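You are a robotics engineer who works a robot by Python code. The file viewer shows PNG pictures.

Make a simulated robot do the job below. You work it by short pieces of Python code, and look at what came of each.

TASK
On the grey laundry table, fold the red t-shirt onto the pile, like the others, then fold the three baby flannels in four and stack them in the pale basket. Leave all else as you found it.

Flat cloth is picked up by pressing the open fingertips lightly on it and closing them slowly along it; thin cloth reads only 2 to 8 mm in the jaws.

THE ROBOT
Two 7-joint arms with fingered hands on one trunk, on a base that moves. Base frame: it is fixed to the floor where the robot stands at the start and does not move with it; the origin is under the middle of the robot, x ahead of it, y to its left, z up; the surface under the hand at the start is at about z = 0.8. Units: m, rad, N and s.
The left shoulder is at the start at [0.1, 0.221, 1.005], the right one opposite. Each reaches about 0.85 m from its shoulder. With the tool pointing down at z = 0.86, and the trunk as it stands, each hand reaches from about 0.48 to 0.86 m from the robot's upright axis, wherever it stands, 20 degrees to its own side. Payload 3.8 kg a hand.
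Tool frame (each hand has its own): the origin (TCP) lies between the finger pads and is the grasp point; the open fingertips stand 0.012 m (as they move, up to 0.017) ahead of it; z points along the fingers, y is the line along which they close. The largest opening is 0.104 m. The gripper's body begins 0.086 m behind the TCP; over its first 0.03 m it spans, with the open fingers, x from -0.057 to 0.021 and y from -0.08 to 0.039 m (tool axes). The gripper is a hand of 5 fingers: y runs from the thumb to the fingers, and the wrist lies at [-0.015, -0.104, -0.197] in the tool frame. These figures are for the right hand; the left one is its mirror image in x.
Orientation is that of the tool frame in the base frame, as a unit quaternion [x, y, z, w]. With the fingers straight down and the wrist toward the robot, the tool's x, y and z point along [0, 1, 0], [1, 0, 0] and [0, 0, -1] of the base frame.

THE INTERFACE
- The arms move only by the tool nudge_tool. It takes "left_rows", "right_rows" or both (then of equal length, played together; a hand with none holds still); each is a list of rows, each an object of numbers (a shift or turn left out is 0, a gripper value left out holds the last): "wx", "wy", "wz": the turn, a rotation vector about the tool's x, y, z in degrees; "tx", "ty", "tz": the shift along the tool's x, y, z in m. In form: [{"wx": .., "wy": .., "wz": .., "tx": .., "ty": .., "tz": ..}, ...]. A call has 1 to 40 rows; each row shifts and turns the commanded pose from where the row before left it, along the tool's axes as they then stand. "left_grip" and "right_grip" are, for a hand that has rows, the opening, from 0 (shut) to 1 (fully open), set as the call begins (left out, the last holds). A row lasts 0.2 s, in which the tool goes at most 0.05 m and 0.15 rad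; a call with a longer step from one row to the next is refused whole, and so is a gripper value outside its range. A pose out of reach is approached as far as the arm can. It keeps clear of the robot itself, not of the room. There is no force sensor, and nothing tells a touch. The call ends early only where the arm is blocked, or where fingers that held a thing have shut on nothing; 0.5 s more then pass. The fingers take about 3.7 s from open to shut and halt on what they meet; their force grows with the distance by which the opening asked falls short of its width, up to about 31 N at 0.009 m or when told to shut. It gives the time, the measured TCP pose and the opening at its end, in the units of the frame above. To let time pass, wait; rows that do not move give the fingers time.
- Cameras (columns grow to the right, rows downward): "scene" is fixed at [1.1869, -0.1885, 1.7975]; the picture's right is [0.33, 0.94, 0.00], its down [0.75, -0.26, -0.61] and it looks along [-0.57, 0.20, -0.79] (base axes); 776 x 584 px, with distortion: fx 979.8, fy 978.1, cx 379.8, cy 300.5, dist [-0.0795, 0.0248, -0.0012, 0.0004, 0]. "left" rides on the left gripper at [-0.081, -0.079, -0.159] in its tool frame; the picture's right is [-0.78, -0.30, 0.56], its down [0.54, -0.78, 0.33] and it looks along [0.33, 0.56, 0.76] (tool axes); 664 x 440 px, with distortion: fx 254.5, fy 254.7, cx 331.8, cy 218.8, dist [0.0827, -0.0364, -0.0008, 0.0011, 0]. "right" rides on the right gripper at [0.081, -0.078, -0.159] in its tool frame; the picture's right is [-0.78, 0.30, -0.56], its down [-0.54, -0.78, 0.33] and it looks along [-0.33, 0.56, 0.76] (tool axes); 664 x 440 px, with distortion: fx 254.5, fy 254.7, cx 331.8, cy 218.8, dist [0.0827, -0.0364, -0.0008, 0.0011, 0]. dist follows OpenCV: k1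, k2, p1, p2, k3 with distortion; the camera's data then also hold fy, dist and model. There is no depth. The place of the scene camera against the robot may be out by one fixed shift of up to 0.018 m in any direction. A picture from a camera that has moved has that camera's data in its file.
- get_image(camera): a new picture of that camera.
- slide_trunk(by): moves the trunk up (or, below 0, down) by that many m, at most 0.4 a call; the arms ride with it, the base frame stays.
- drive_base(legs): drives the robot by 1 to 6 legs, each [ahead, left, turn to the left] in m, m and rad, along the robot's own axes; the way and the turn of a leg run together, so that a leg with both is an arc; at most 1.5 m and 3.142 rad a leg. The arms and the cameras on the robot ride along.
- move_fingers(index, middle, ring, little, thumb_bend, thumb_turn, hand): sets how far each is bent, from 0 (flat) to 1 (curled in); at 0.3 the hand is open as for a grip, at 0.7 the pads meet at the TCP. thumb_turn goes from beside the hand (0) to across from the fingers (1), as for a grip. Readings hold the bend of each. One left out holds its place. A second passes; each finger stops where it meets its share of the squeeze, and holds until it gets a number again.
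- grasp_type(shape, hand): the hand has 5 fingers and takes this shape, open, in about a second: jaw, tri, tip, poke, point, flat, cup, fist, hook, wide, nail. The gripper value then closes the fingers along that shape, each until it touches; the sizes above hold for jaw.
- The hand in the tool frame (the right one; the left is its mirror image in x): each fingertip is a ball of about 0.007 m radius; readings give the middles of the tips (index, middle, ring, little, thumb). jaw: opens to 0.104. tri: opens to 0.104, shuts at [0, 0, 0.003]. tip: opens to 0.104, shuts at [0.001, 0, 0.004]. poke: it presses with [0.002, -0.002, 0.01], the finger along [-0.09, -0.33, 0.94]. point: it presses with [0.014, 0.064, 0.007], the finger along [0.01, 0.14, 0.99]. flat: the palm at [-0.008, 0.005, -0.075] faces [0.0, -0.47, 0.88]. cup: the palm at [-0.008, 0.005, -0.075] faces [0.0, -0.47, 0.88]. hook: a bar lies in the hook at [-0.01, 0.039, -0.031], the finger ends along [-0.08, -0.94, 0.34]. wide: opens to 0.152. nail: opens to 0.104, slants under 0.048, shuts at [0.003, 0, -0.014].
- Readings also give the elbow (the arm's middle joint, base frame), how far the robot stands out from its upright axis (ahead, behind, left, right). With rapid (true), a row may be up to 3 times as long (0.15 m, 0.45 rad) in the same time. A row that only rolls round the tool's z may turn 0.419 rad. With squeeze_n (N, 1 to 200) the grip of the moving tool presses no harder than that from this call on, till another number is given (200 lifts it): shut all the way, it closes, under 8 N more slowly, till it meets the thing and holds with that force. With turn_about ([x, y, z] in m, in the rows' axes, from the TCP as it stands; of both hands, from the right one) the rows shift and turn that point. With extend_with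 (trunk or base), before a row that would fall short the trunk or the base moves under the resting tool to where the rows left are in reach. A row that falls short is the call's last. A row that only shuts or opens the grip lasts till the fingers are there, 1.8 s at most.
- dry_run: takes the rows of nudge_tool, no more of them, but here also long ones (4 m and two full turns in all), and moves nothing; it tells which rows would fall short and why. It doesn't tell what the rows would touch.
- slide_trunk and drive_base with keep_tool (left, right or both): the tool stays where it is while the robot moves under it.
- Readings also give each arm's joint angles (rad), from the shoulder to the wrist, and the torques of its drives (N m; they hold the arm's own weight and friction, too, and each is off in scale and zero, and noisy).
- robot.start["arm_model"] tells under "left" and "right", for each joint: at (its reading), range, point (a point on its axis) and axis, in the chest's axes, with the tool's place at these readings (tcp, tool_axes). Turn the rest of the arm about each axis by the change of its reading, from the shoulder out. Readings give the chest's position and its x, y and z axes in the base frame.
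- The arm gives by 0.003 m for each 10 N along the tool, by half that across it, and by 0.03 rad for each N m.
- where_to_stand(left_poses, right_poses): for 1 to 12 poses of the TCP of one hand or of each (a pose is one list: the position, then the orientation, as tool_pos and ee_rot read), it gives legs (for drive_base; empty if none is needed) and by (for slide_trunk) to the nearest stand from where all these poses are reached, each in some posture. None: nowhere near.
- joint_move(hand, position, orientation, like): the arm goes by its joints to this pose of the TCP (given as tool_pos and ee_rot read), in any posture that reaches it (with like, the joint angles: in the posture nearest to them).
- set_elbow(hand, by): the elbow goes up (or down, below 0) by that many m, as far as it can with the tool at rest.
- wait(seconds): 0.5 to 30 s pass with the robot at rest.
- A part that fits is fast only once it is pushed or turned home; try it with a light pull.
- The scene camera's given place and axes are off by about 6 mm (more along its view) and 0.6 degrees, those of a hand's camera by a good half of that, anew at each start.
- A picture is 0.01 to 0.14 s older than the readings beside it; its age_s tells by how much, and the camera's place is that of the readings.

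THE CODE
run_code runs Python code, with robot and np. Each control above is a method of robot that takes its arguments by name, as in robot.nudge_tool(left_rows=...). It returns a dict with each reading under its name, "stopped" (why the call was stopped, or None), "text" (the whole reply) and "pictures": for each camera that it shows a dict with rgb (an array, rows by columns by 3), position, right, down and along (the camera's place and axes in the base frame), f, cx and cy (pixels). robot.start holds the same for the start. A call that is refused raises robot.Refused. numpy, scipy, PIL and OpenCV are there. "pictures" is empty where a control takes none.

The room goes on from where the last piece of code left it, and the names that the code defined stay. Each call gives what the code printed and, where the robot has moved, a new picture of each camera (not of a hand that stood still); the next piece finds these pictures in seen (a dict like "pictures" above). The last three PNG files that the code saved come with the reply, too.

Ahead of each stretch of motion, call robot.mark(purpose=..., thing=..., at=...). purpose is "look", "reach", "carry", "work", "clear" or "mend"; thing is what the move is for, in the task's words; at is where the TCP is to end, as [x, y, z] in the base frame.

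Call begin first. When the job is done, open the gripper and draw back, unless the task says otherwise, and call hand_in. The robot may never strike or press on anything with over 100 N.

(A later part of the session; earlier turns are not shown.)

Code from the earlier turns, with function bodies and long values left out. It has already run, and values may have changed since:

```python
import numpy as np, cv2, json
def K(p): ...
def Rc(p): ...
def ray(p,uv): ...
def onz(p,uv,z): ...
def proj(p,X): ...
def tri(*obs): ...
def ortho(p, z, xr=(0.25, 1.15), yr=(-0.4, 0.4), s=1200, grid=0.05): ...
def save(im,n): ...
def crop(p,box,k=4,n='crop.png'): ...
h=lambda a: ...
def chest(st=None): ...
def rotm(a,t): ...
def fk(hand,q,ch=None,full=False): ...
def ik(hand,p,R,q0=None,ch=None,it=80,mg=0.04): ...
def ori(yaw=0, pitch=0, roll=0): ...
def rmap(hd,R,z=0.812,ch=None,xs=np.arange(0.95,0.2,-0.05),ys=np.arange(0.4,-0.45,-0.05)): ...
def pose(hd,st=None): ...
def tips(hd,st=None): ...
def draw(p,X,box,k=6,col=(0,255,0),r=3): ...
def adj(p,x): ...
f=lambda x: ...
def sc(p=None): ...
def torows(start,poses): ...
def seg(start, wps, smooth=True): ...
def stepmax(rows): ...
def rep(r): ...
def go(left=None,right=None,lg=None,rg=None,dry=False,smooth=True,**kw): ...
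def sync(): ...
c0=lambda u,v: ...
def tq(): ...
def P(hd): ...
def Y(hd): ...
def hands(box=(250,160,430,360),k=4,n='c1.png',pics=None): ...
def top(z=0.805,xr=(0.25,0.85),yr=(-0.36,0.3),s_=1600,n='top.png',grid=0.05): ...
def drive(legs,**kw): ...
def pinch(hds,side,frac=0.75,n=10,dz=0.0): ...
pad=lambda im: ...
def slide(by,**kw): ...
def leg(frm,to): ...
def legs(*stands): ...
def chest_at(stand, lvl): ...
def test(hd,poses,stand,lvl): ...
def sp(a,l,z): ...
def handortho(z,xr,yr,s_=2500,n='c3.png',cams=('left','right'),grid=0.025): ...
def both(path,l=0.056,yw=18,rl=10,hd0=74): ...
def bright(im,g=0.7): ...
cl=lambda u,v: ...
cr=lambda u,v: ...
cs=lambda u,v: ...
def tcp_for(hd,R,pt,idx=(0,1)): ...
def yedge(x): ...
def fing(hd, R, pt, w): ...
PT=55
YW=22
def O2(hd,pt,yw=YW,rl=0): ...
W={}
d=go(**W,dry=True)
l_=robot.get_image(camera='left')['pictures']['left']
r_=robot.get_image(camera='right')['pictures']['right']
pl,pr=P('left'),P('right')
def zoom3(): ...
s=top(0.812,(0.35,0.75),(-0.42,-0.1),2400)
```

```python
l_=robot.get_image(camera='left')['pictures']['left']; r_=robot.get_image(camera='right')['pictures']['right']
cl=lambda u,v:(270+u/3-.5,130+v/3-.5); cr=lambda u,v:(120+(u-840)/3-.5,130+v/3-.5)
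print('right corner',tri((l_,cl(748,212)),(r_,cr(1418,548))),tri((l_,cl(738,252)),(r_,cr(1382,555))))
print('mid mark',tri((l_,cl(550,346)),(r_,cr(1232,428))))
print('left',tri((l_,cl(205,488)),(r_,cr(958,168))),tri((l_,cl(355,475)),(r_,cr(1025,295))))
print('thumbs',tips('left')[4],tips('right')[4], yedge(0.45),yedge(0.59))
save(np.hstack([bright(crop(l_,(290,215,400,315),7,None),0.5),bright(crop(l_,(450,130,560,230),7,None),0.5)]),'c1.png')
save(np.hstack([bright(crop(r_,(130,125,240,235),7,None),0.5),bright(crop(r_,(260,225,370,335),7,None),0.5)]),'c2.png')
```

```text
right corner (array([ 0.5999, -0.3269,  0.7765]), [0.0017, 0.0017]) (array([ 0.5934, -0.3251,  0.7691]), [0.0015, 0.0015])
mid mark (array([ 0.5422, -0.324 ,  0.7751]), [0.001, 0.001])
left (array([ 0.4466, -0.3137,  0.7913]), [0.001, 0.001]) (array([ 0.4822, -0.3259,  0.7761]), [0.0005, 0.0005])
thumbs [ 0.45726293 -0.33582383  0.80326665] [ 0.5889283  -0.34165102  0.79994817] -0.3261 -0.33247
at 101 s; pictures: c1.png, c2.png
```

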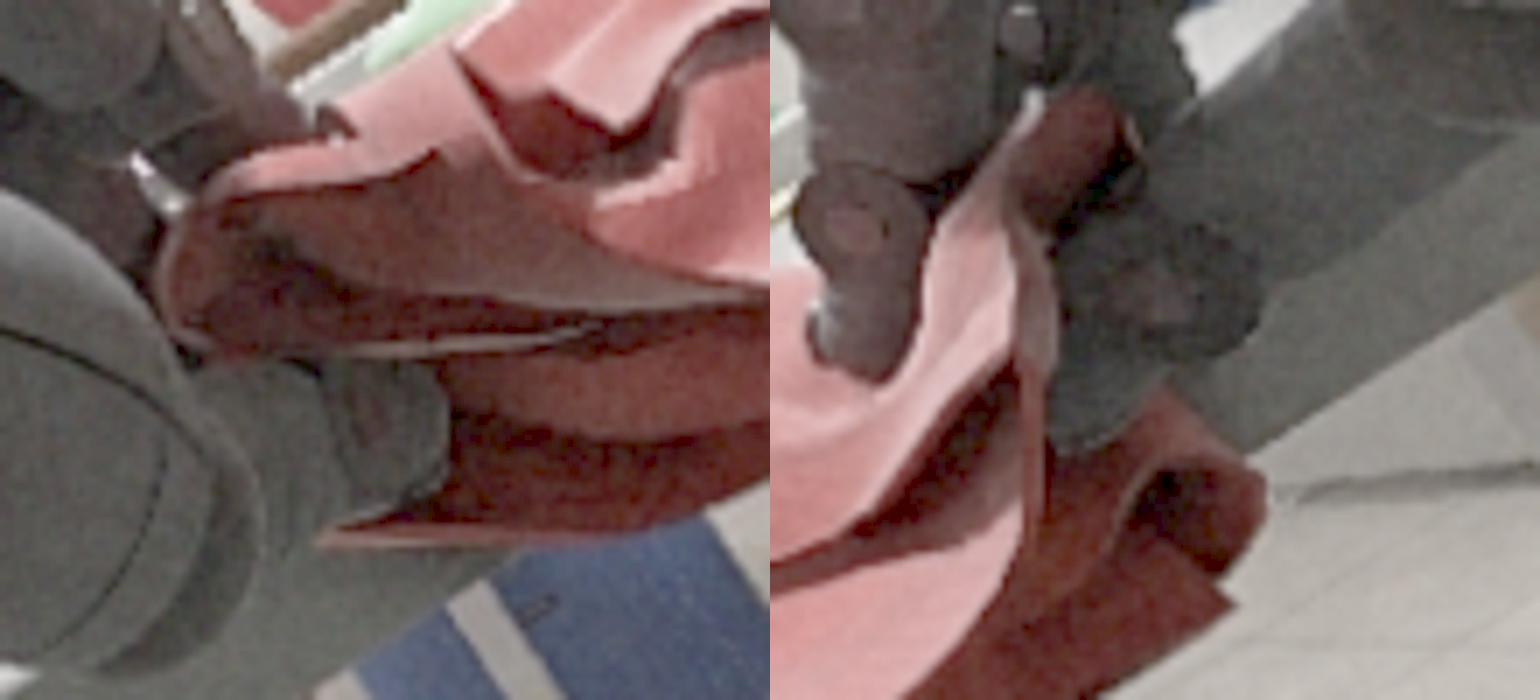

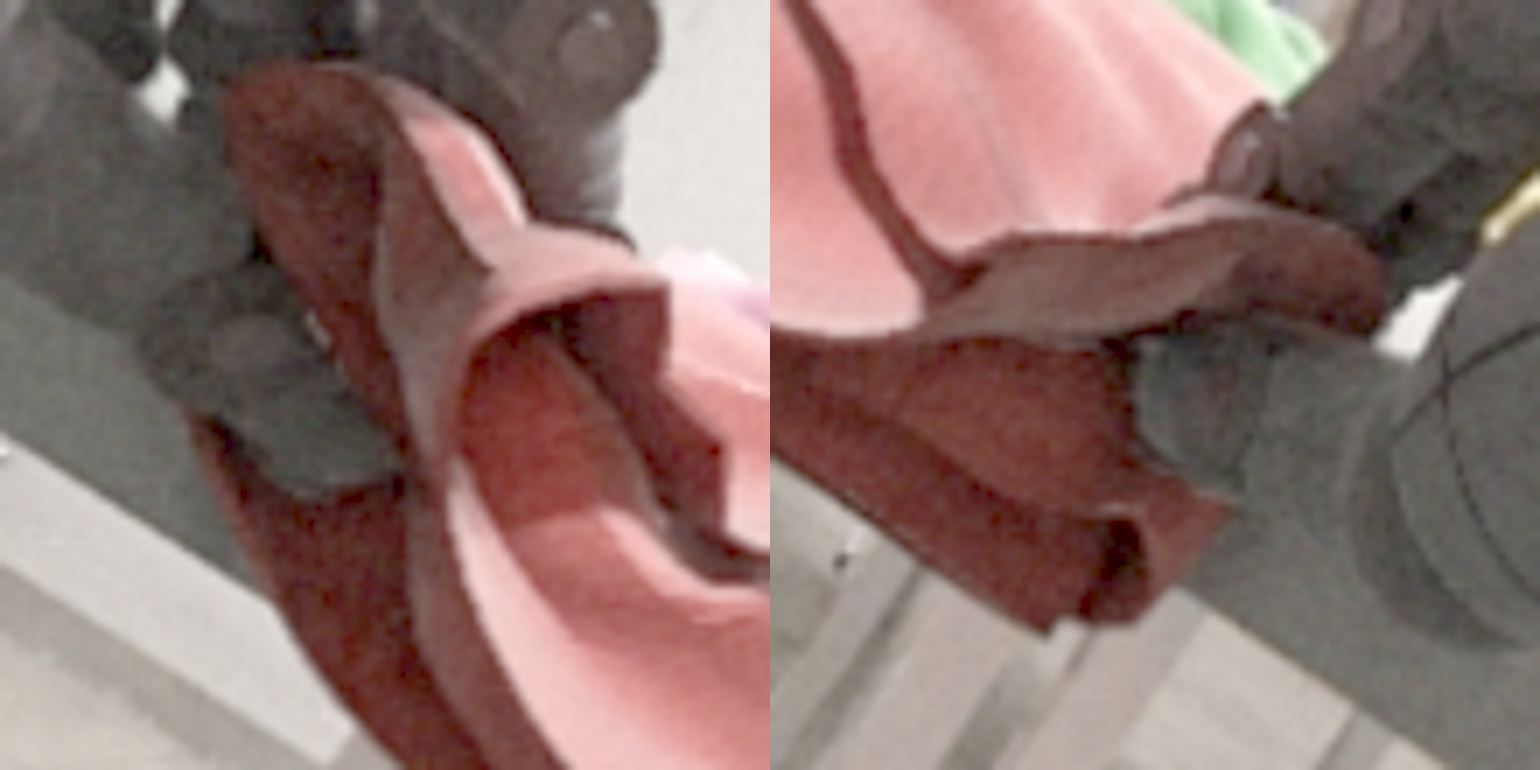

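```python
robot.mark(purpose='mend',thing='red t-shirt, all layers of the open end',at=[0.586,-0.34,0.809])
def thumb(hd,R,pt,w): return np.array(pt,float)-R@np.array([0,-w/2-0.007,0.003])
def under(hd,x,yw=15):
    ye=yedge(x); R55=O2(hd,55,yw+1); R68=O2(hd,67,yw)
    sg=1 if hd=='right' else -1
    return [(fing(hd,R55,[x-sg*0.003,ye+0.003,0.838],0.04),R55,6),(fing(hd,R55,[x-sg*0.005,ye+0.005,0.845],0.082),R55,7),
            (thumb(hd,R68,[x,ye-0.032,0.747],0.085),R68,3),(thumb(hd,R68,[x,ye-0.011,0.749],0.085),R68,3)],(thumb(hd,R68,[x,ye-0.010,0.800],0.004),R68,12)
w,wr_end=under('right',0.586)
d=go(right=w+[wr_end],dry=True)
if 'every row is in reach' in d['text']:
    r=go(right=w,rg=0.085/0.104); print(tips('right'))
    l_=robot.get_image(camera='left')['pictures']['left']; r_=robot.get_image(camera='right')['pictures']['right']
    save(np.hstack([bright(crop(l_,(270,100,580,370),3,None),0.6),bright(crop(r_,(100,100,410,370),3,None),0.6)]),'c1.png')
```

```text
{'right_rows': array([0.009, 0.07 ])}
every row is in reach
right fingertips at the last pose, as now bent (base frame): [[0.578, -0.339, 0.81], [0.595, -0.334, 0.81], [0.613, -0.336, 0.81], [0.627, -0.328, 0.852], [0.586, -0.343, 0.798]]
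t 105.1 stopped None base [0.4651, -0.7605, 1.53]
  left [ 0.4585 -0.3317  0.8147] dev mm [ 0.5 -0.   3. ] deg [ 0.2 -0.2  0. ] w 0.0 [0.65, 0.7, 0.72, 0.72, 0.7, 1.0]
  right [ 0.5823 -0.3279  0.7966] dev mm [-0.1 -0.8  0.9] deg [ 0.   0.1 -0.1] w 0.0853 [0.37, 0.37, 0.37, 0.38, 0.37, 0.98]
[[ 0.57099538 -0.30624323  0.84071043]
 [ 0.58774534 -0.30231925  0.8415479 ]
 [ 0.60408705 -0.30168243  0.8421905 ]
 [ 0.62155052 -0.31363276  0.8483644 ]
 [ 0.58621428 -0.34481006  0.74845576]]
at 105 s; pictures: scene, right, c1.png
```

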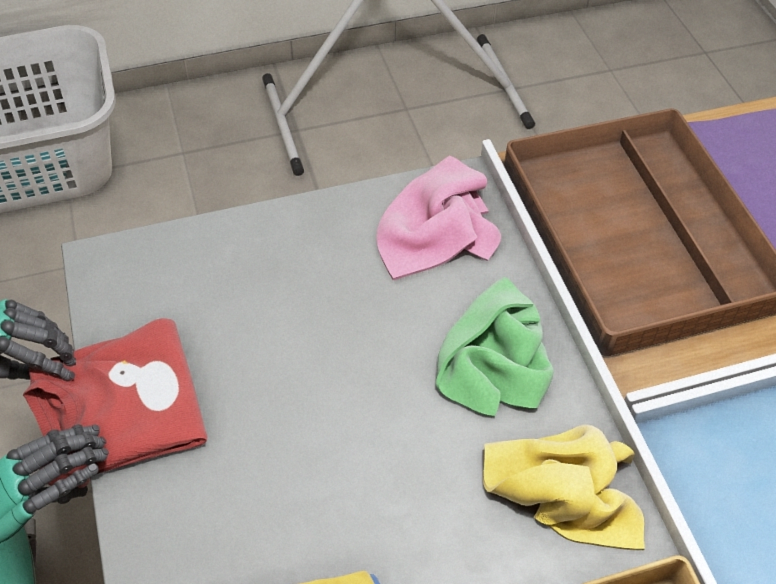

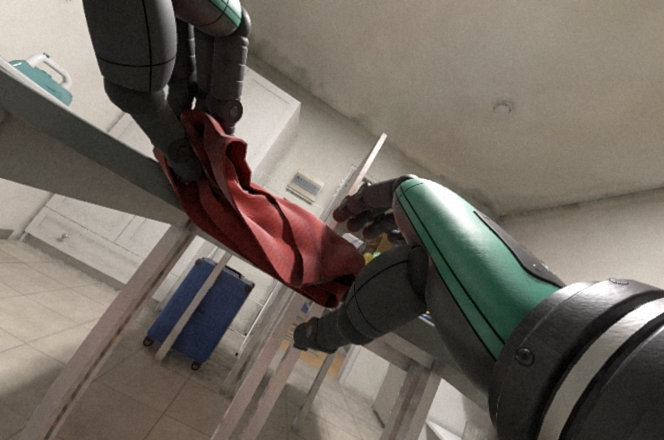

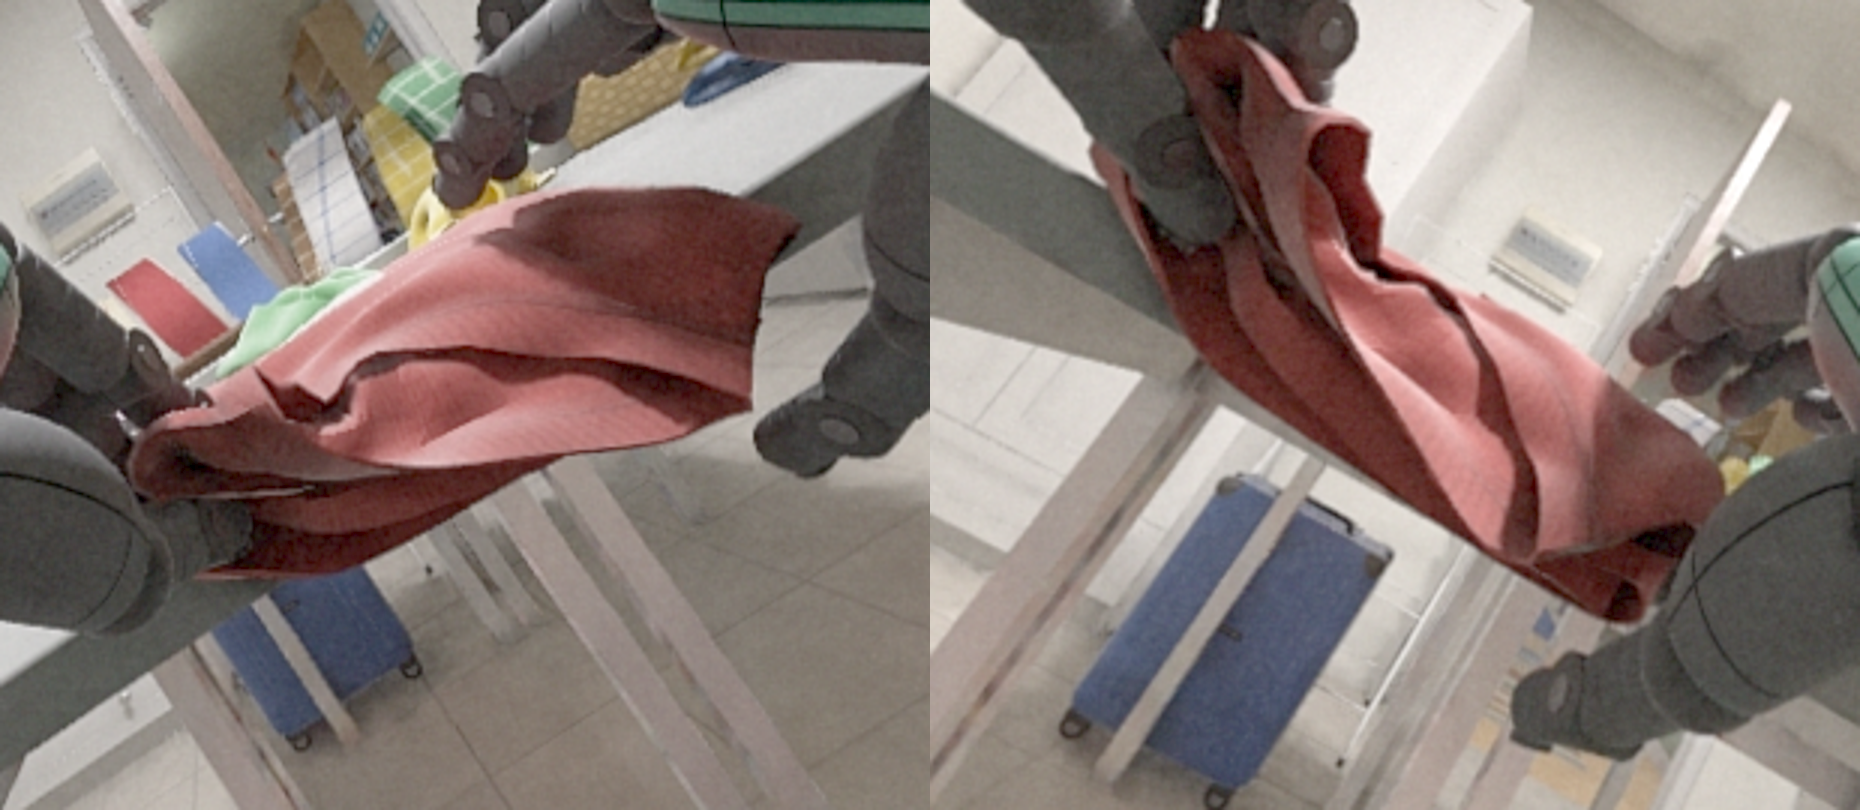

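```python
wl,wl_end=under('left',0.461)
pr=P('right')
Lw=wl+[(wl[-1][0]+[0,0,-0.021],None,3)]
Rw=[(pr+[0,0,-0.021],None,3)]
d=go(left=Lw,right=Rw,dry=True)
if 'every row is in reach' in d['text']:
    r=go(left=Lw,right=Rw,lg=0.085/0.104); tq()
    zoom3()
```

```text
{'left_rows': array([0.01, 0.07]), 'right_rows': array([0.007, 0.   ])}
every row is in reach
left fingertips at the last pose, as now bent (base frame): [[0.476, -0.316, 0.781], [0.455, -0.312, 0.778], [0.439, -0.314, 0.775], [0.422, -0.319, 0.782], [0.467, -0.323, 0.766]]
right fingertips at the last pose, as now bent (base frame): [[0.572, -0.306, 0.82], [0.588, -0.302, 0.82], [0.604, -0.302, 0.821], [0.622, -0.313, 0.828], [0.586, -0.344, 0.728]]
t 109.9 stopped None base [0.4652, -0.7605, 1.53]
  left [ 0.4666 -0.3217  0.7767] dev mm [0.6 0.1 2. ] deg [ 0.2 -0.4 -0. ] w 0.0829 [0.37, 0.38, 0.37, 0.38, 0.39, 0.98]
  right [ 0.5827 -0.3275  0.7757] dev mm [ 0.3 -0.4  1. ] deg [ 0.   0.1 -0.1] w 0.0853 [0.37, 0.37, 0.37, 0.38, 0.37, 0.98]
    left [5.44, -0.65, 1.22, 6.66, -0.55, -0.7, 0.02] tipz [0.8139 0.8132 0.8153 0.8211 0.7216]
    right [1.9, -0.9, -0.78, 6.45, 0.11, 1.05, -0.05] tipz [0.8128 0.8136 0.8143 0.8205 0.7206]
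at 110 s; pictures: scene, right, left, c1.png
```

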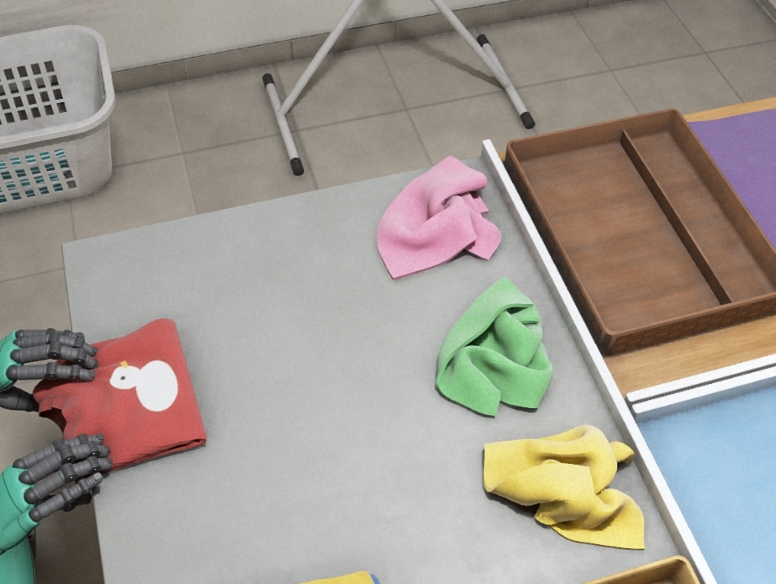

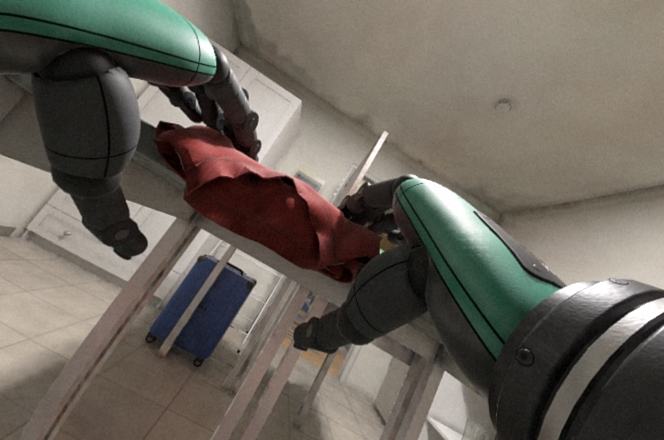

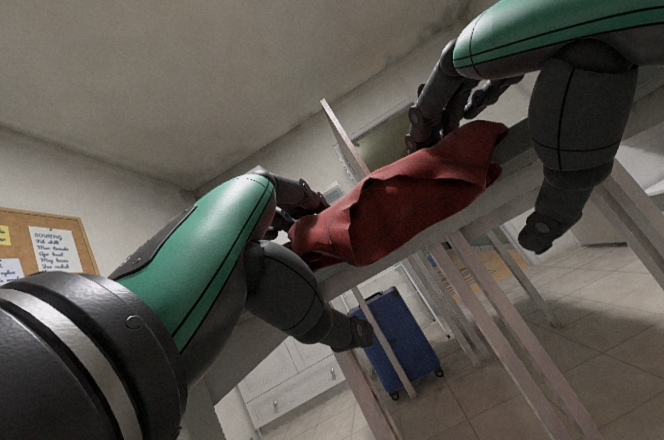

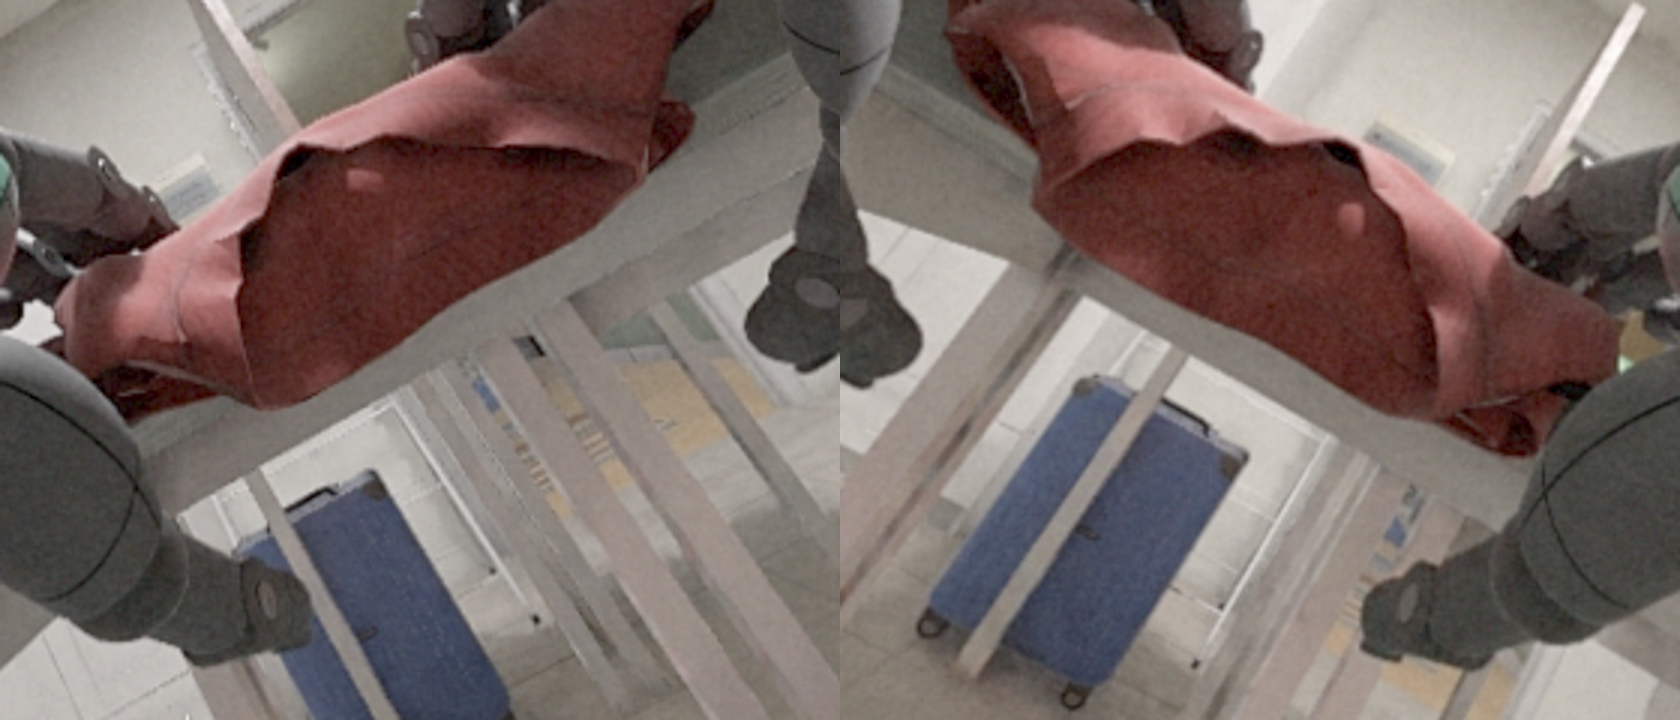

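```python
pl,pr=P('left'),P('right')
r=go(left=[(pl+[0.0006,0.014,-0.0005],None,4),(pl+[0.0006,0.014,0.012],None,2),(wl[-1][0]+[0,0.001,0.002],None,3)],
     right=[(pr+[0.0007,0.017,-0.002],None,4),(pr+[0.0007,0.017,0.012],None,2),(w[-1][0]+[0,0.001,0.002],None,3)],smooth=False)
l_=robot.get_image(camera='left')['pictures']['left']; r_=robot.get_image(camera='right')['pictures']['right']
save(np.hstack([bright(crop(l_,(270,100,580,370),3,None),0.6),bright(crop(r_,(100,100,410,370),3,None),0.6)]),'c1.png')
s=top(0.808,(0.35,0.75),(-0.42,-0.1),2400); print(tips('left')[4],tips('right')[4])
```

```text
t 112.2 stopped None base [0.4652, -0.7605, 1.53]
  left [ 0.4662 -0.3214  0.7989] dev mm [ 0.2 -0.6  1.2] deg [ 0.  -0.3 -0. ] w 0.0825 [0.38, 0.38, 0.37, 0.38, 0.39, 0.98]
  right [ 0.5823 -0.3265  0.7985] dev mm [-0.1 -0.4  0.8] deg [ 0.   0.  -0.1] w 0.0853 [0.37, 0.37, 0.37, 0.38, 0.37, 0.98]
[ 0.46118893 -0.33711661  0.75083018] [ 0.58627553 -0.34340582  0.75035929]
at 112 s; pictures: scene, right, left, c1.png, top.png
```

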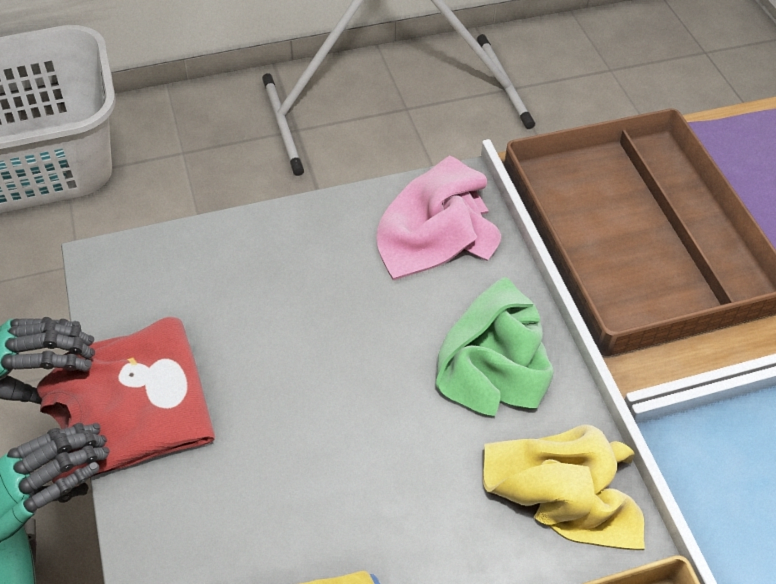

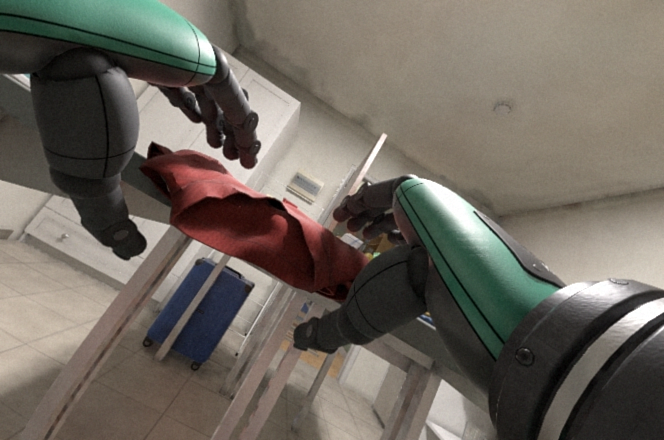

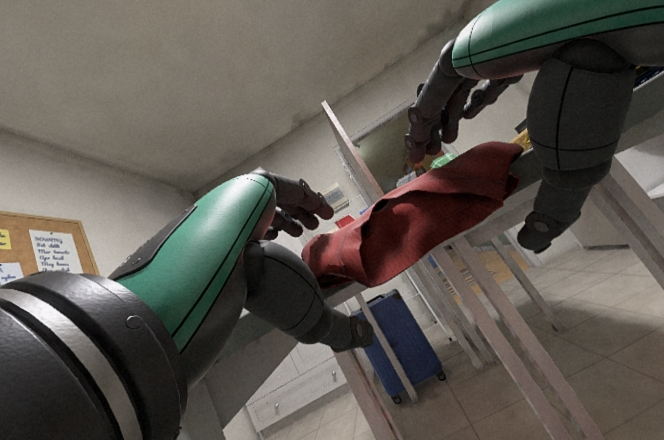

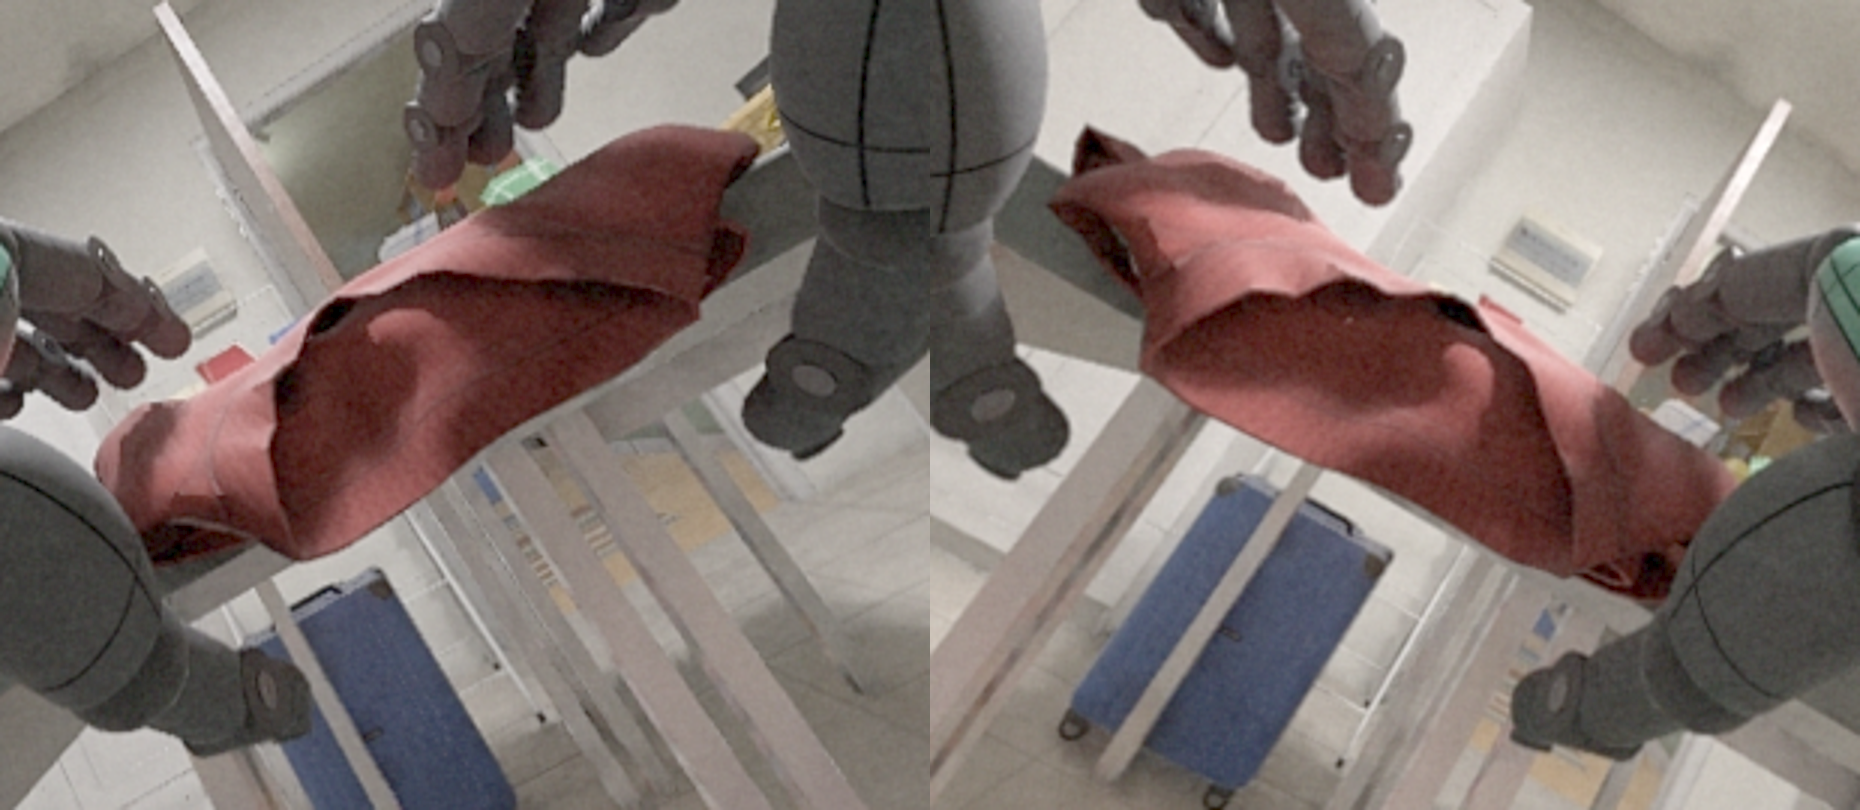

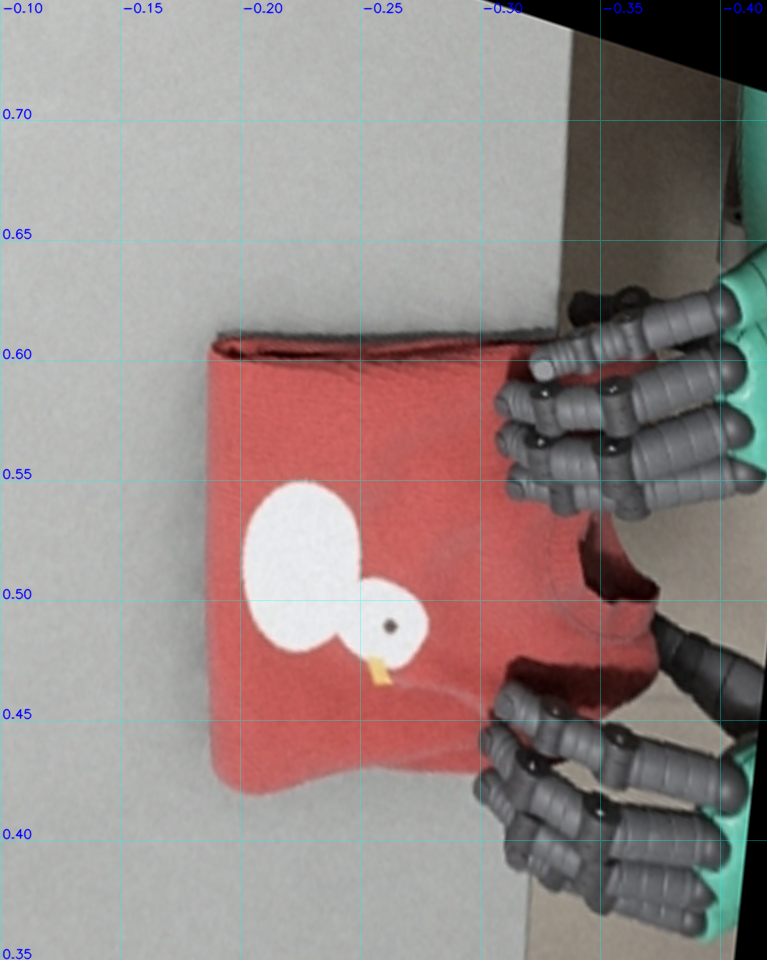

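```python
save(np.hstack([bright(crop(l_,(290,225,400,315),7,None),0.5),bright(crop(l_,(460,130,570,220),7,None),0.5)]),'c1.png')
save(np.hstack([bright(crop(r_,(120,130,230,220),7,None),0.5),bright(crop(r_,(280,235,390,325),7,None),0.5)]),'c2.png')
cl=lambda u,v:(270+u/3-.5,100+v/3-.5); cr=lambda u,v:(100+(u-930)/3-.5,100+v/3-.5)
print('right',tri((l_,cl(745,232)),(r_,cr(1662,598))),tri((l_,cl(712,288)),(r_,cr(1600,585))))
print('r shoulder',tri((l_,cl(758,143)),(r_,cr(1700,545))),'r collar',tri((l_,cl(698,315)),(r_,cr(1575,575))),'l collar',tri((l_,cl(300,560)),(r_,cr(1143,372))))
```

```text
right (array([ 0.6016, -0.334 ,  0.786 ]), [0.0032, 0.0032]) (array([ 0.5856, -0.3399,  0.7805]), [0.0019, 0.0019])
r shoulder (array([ 0.5933, -0.3656,  0.799 ]), [0.0026, 0.0026]) r collar (array([ 0.5793, -0.3411,  0.7785]), [0.0006, 0.0006]) l collar (array([ 0.4823, -0.3465,  0.7735]), [0.0016, 0.0016])
at 112 s; pictures: c1.png, c2.png
```

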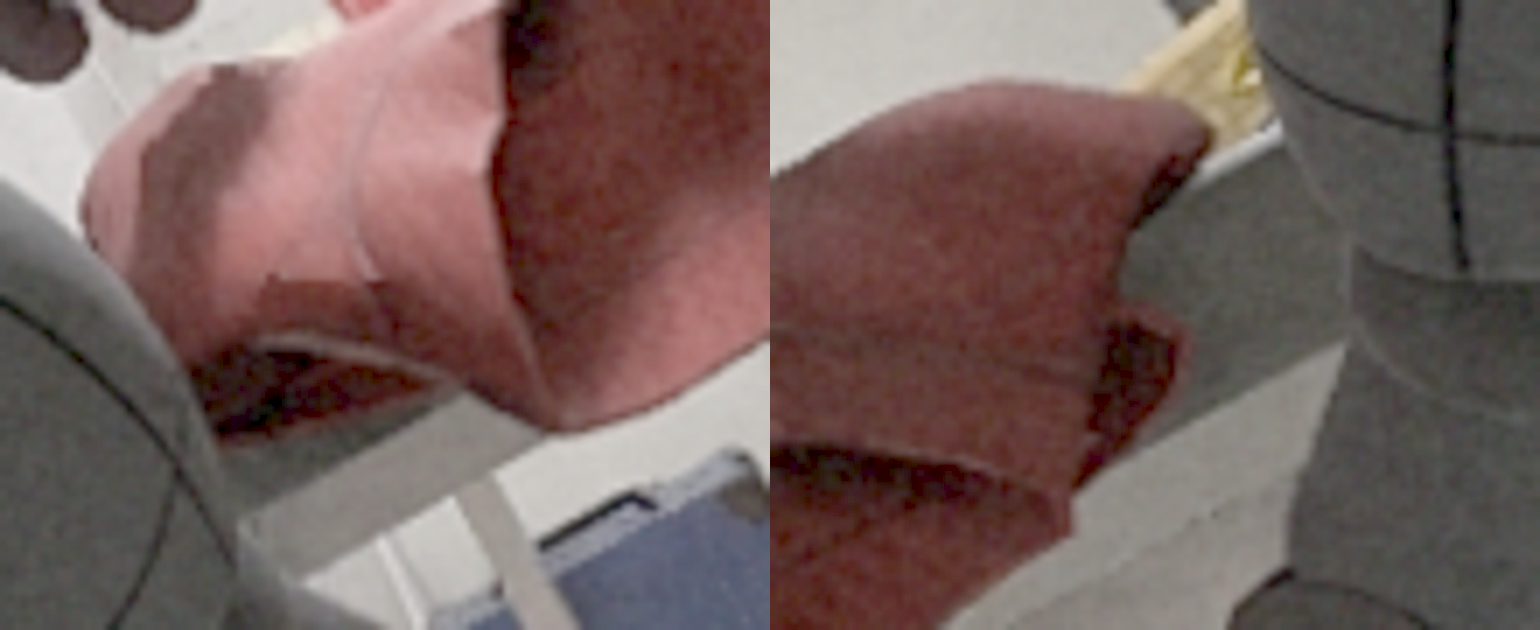

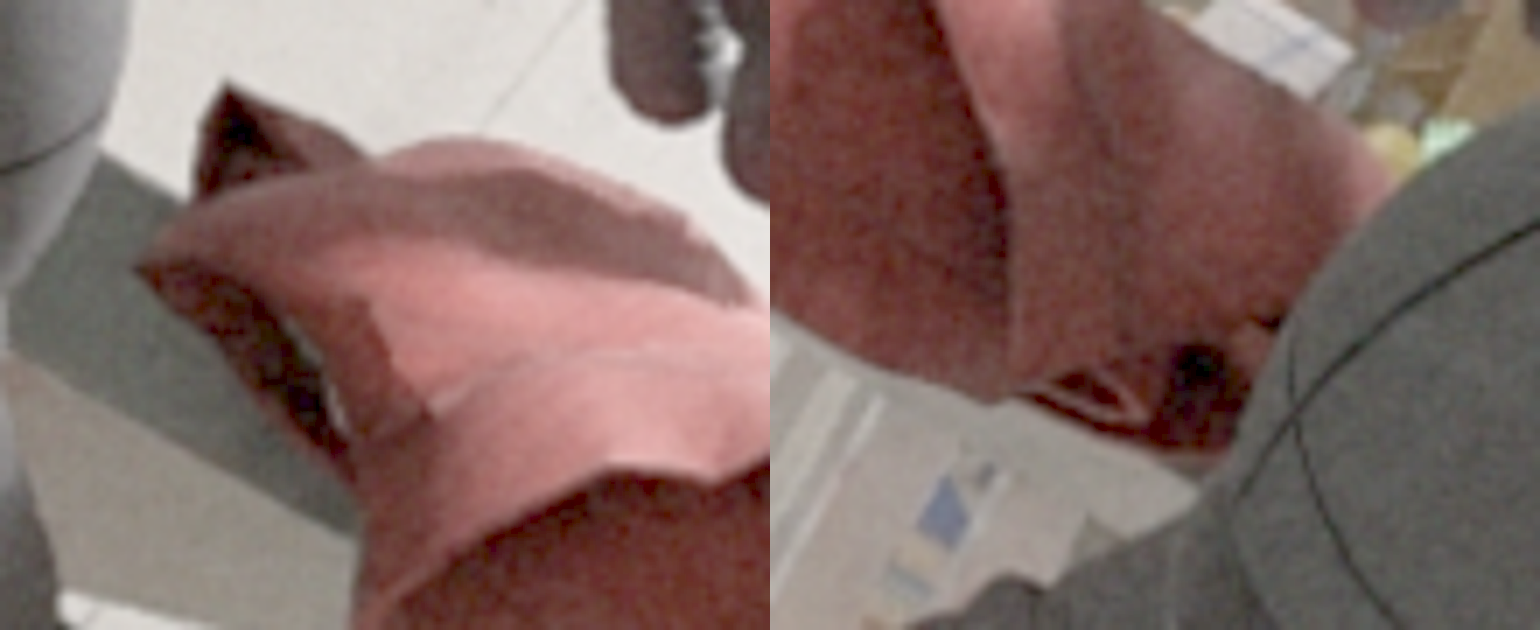

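```python
robot.mark(purpose='mend',thing='red t-shirt, folded bundle',at=[0.468,-0.30,0.85])
pl,pr=P('left'),P('right')
r=go(left=[(pl+[0,0,-0.0255],None,3),(pl+[0.001,0.018,-0.026],None,4)],right=[(pr+[0,0,-0.026],None,3),(pr+[0.001,0.028,-0.0265],None,4)],smooth=False); tq()
W={}
for hd,x in(('left',0.466),('right',0.580)):
    ye=yedge(x)
    W[hd]=[(P(hd)+[0,-0.004,0.022],None,2),(thumb(hd,O2(hd,58,17),[x,ye-0.05,0.77],0.078),O2(hd,58,17),3),(thumb(hd,O2(hd,33,18,4),[x,ye-0.052,0.825],0.06),O2(hd,33,18,4),4),
           (thumb(hd,O2(hd,5,18,8),[x,ye-0.005,0.862],0.052),O2(hd,5,18,8),5)]
d=go(**W,dry=True)
if 'every row is in reach' in d['text']:
    r=go(**W,lg=0.5,rg=0.5)
    handortho(0.815,(0.40,0.65),(-0.38,-0.15),cams=('left','right','scene'))
```

```text
t 114.4 stopped None base [0.4651, -0.7605, 1.53]
  left [ 0.4672 -0.303   0.7739] dev mm [ 0.2 -0.2  2.2] deg [ 0.2 -0.4 -0. ] w 0.0853 [0.37, 0.37, 0.37, 0.38, 0.39, 0.98]
  right [ 0.5834 -0.2984  0.7719] dev mm [-0.  -0.3  0.7] deg [ 0.   0.1 -0.1] w 0.0852 [0.37, 0.37, 0.37, 0.38, 0.37, 0.98]
    left [4.87, -0.01, 1.77, 7.01, -0.41, -0.59, -0.05] tipz [0.8116 0.8116 0.8125 0.8183 0.7188]
    right [2.88, -0.52, -0.39, 6.71, 0.14, 0.8, -0.04] tipz [0.809  0.8098 0.8105 0.8167 0.7168]
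{'left_rows': array([0.024, 0.111]), 'right_rows': array([0.028, 0.111])}
every row is in reach
left fingertips at the last pose, as now bent (base frame): [[0.501, -0.257, 0.87], [0.486, -0.251, 0.868], [0.469, -0.245, 0.868], [0.453, -0.24, 0.883], [0.46, -0.349, 0.862]]
right fingertips at the last pose, as now bent (base frame): [[0.552, -0.259, 0.87], [0.568, -0.254, 0.867], [0.584, -0.25, 0.868], [0.601, -0.247, 0.882], [0.584, -0.355, 0.861]]
t 117.7 stopped None base [0.4652, -0.7605, 1.53]
  left [ 0.4775 -0.3006  0.8692] dev mm [0.4 0.6 1.4] deg [-0.4 -0.  -0. ] w 0.0525 [0.5, 0.5, 0.5, 0.5, 0.51, 1.0]
  right [ 0.5715 -0.3056  0.8683] dev mm [-0.2 -0.1  0.5] deg [-0.4 -0.2 -0.2] w 0.0512 [0.5, 0.5, 0.5, 0.5, 0.51, 1.0]
at 118 s; pictures: scene, right, left, c3.png
```

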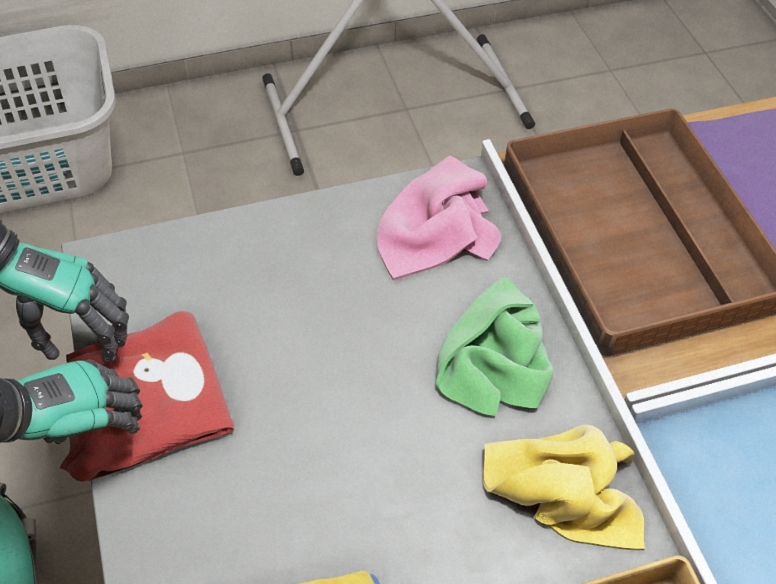

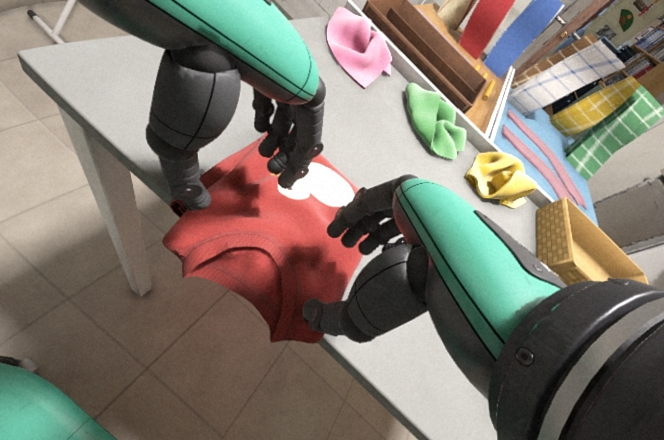

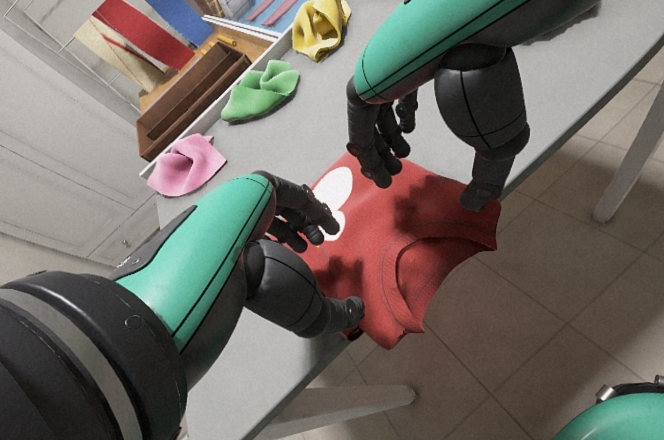

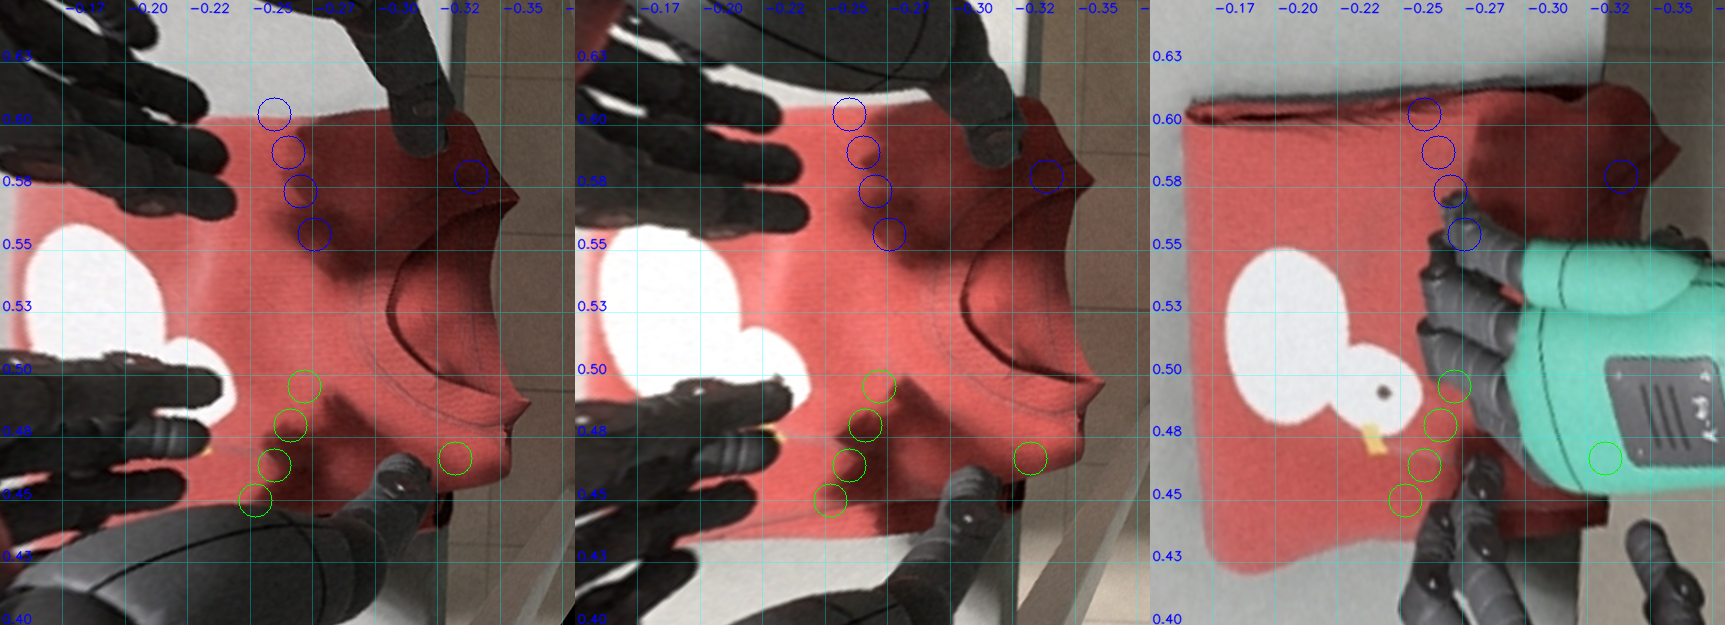

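```python
robot.mark(purpose='reach',thing='red t-shirt, all layers of the open end',at=[0.466,-0.31,0.775])
W={}
for hd,x in(('left',0.464),('right',0.584)):
    ye=yedge(x); R7=O2(hd,70,15)
    W[hd]=[(thumb(hd,O2(hd,28,18,4),[x,ye-0.062,0.835],0.07),O2(hd,28,18,4),4),(thumb(hd,O2(hd,56,17),[x,ye-0.062,0.772],0.085),O2(hd,56,17),4),
           (thumb(hd,R7,[x,ye-0.02,0.748],0.085),R7,3),(thumb(hd,R7,[x,ye+0.006,0.742],0.085),R7,2),(thumb(hd,R7,[x,ye+0.007,0.7235],0.085),R7,3)]
d=go(**W,dry=True)
if 'every row is in reach' in d['text']:
    r=go(**W,lg=0.085/0.104,rg=0.085/0.104); tq()
    def zoom4(n='c1.png'):
        global l_,r_
        l_=robot.get_image(camera='left')['pictures']['left']; r_=robot.get_image(camera='right')['pictures']['right']
        save(np.hstack([bright(crop(l_,(270,80,580,350),3,None),0.6),bright(crop(r_,(100,80,410,350),3,None),0.6)]),n)
    zoom4()
```

```text
{'left_rows': array([0.018, 0.124]), 'right_rows': array([0.018, 0.124])}
every row is in reach
left fingertips at the last pose, as now bent (base frame): [[0.479, -0.294, 0.802], [0.462, -0.289, 0.802], [0.445, -0.286, 0.803], [0.429, -0.293, 0.81], [0.466, -0.315, 0.739]]
right fingertips at the last pose, as now bent (base frame): [[0.572, -0.298, 0.801], [0.589, -0.295, 0.801], [0.605, -0.295, 0.803], [0.622, -0.302, 0.809], [0.583, -0.321, 0.738]]
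t 121.3 stopped None base [0.4651, -0.7605, 1.53]
  left [ 0.4685 -0.307   0.7725] dev mm [ 0.2 -0.7  1.5] deg [ 0.  -0.1 -0.3] w 0.0877 [0.37, 0.37, 0.37, 0.41, 0.36, 0.98]
  right [ 0.581  -0.3129  0.7714] dev mm [ 0.  -1.5  0.4] deg [-0.  -0.2 -0.2] w 0.0867 [0.37, 0.37, 0.37, 0.39, 0.37, 0.98]
    left [5.86, -0.73, 1.14, 6.24, -0.37, -0.68, 0.01] tipz [0.8117 0.8109 0.8118 0.8146 0.7177]
    right [2.72, -0.9, -0.37, 6.59, 0.1, 0.83, -0.05] tipz [0.8105 0.8097 0.811  0.8161 0.7162]
at 121 s; pictures: scene, right, left, c1.png
```

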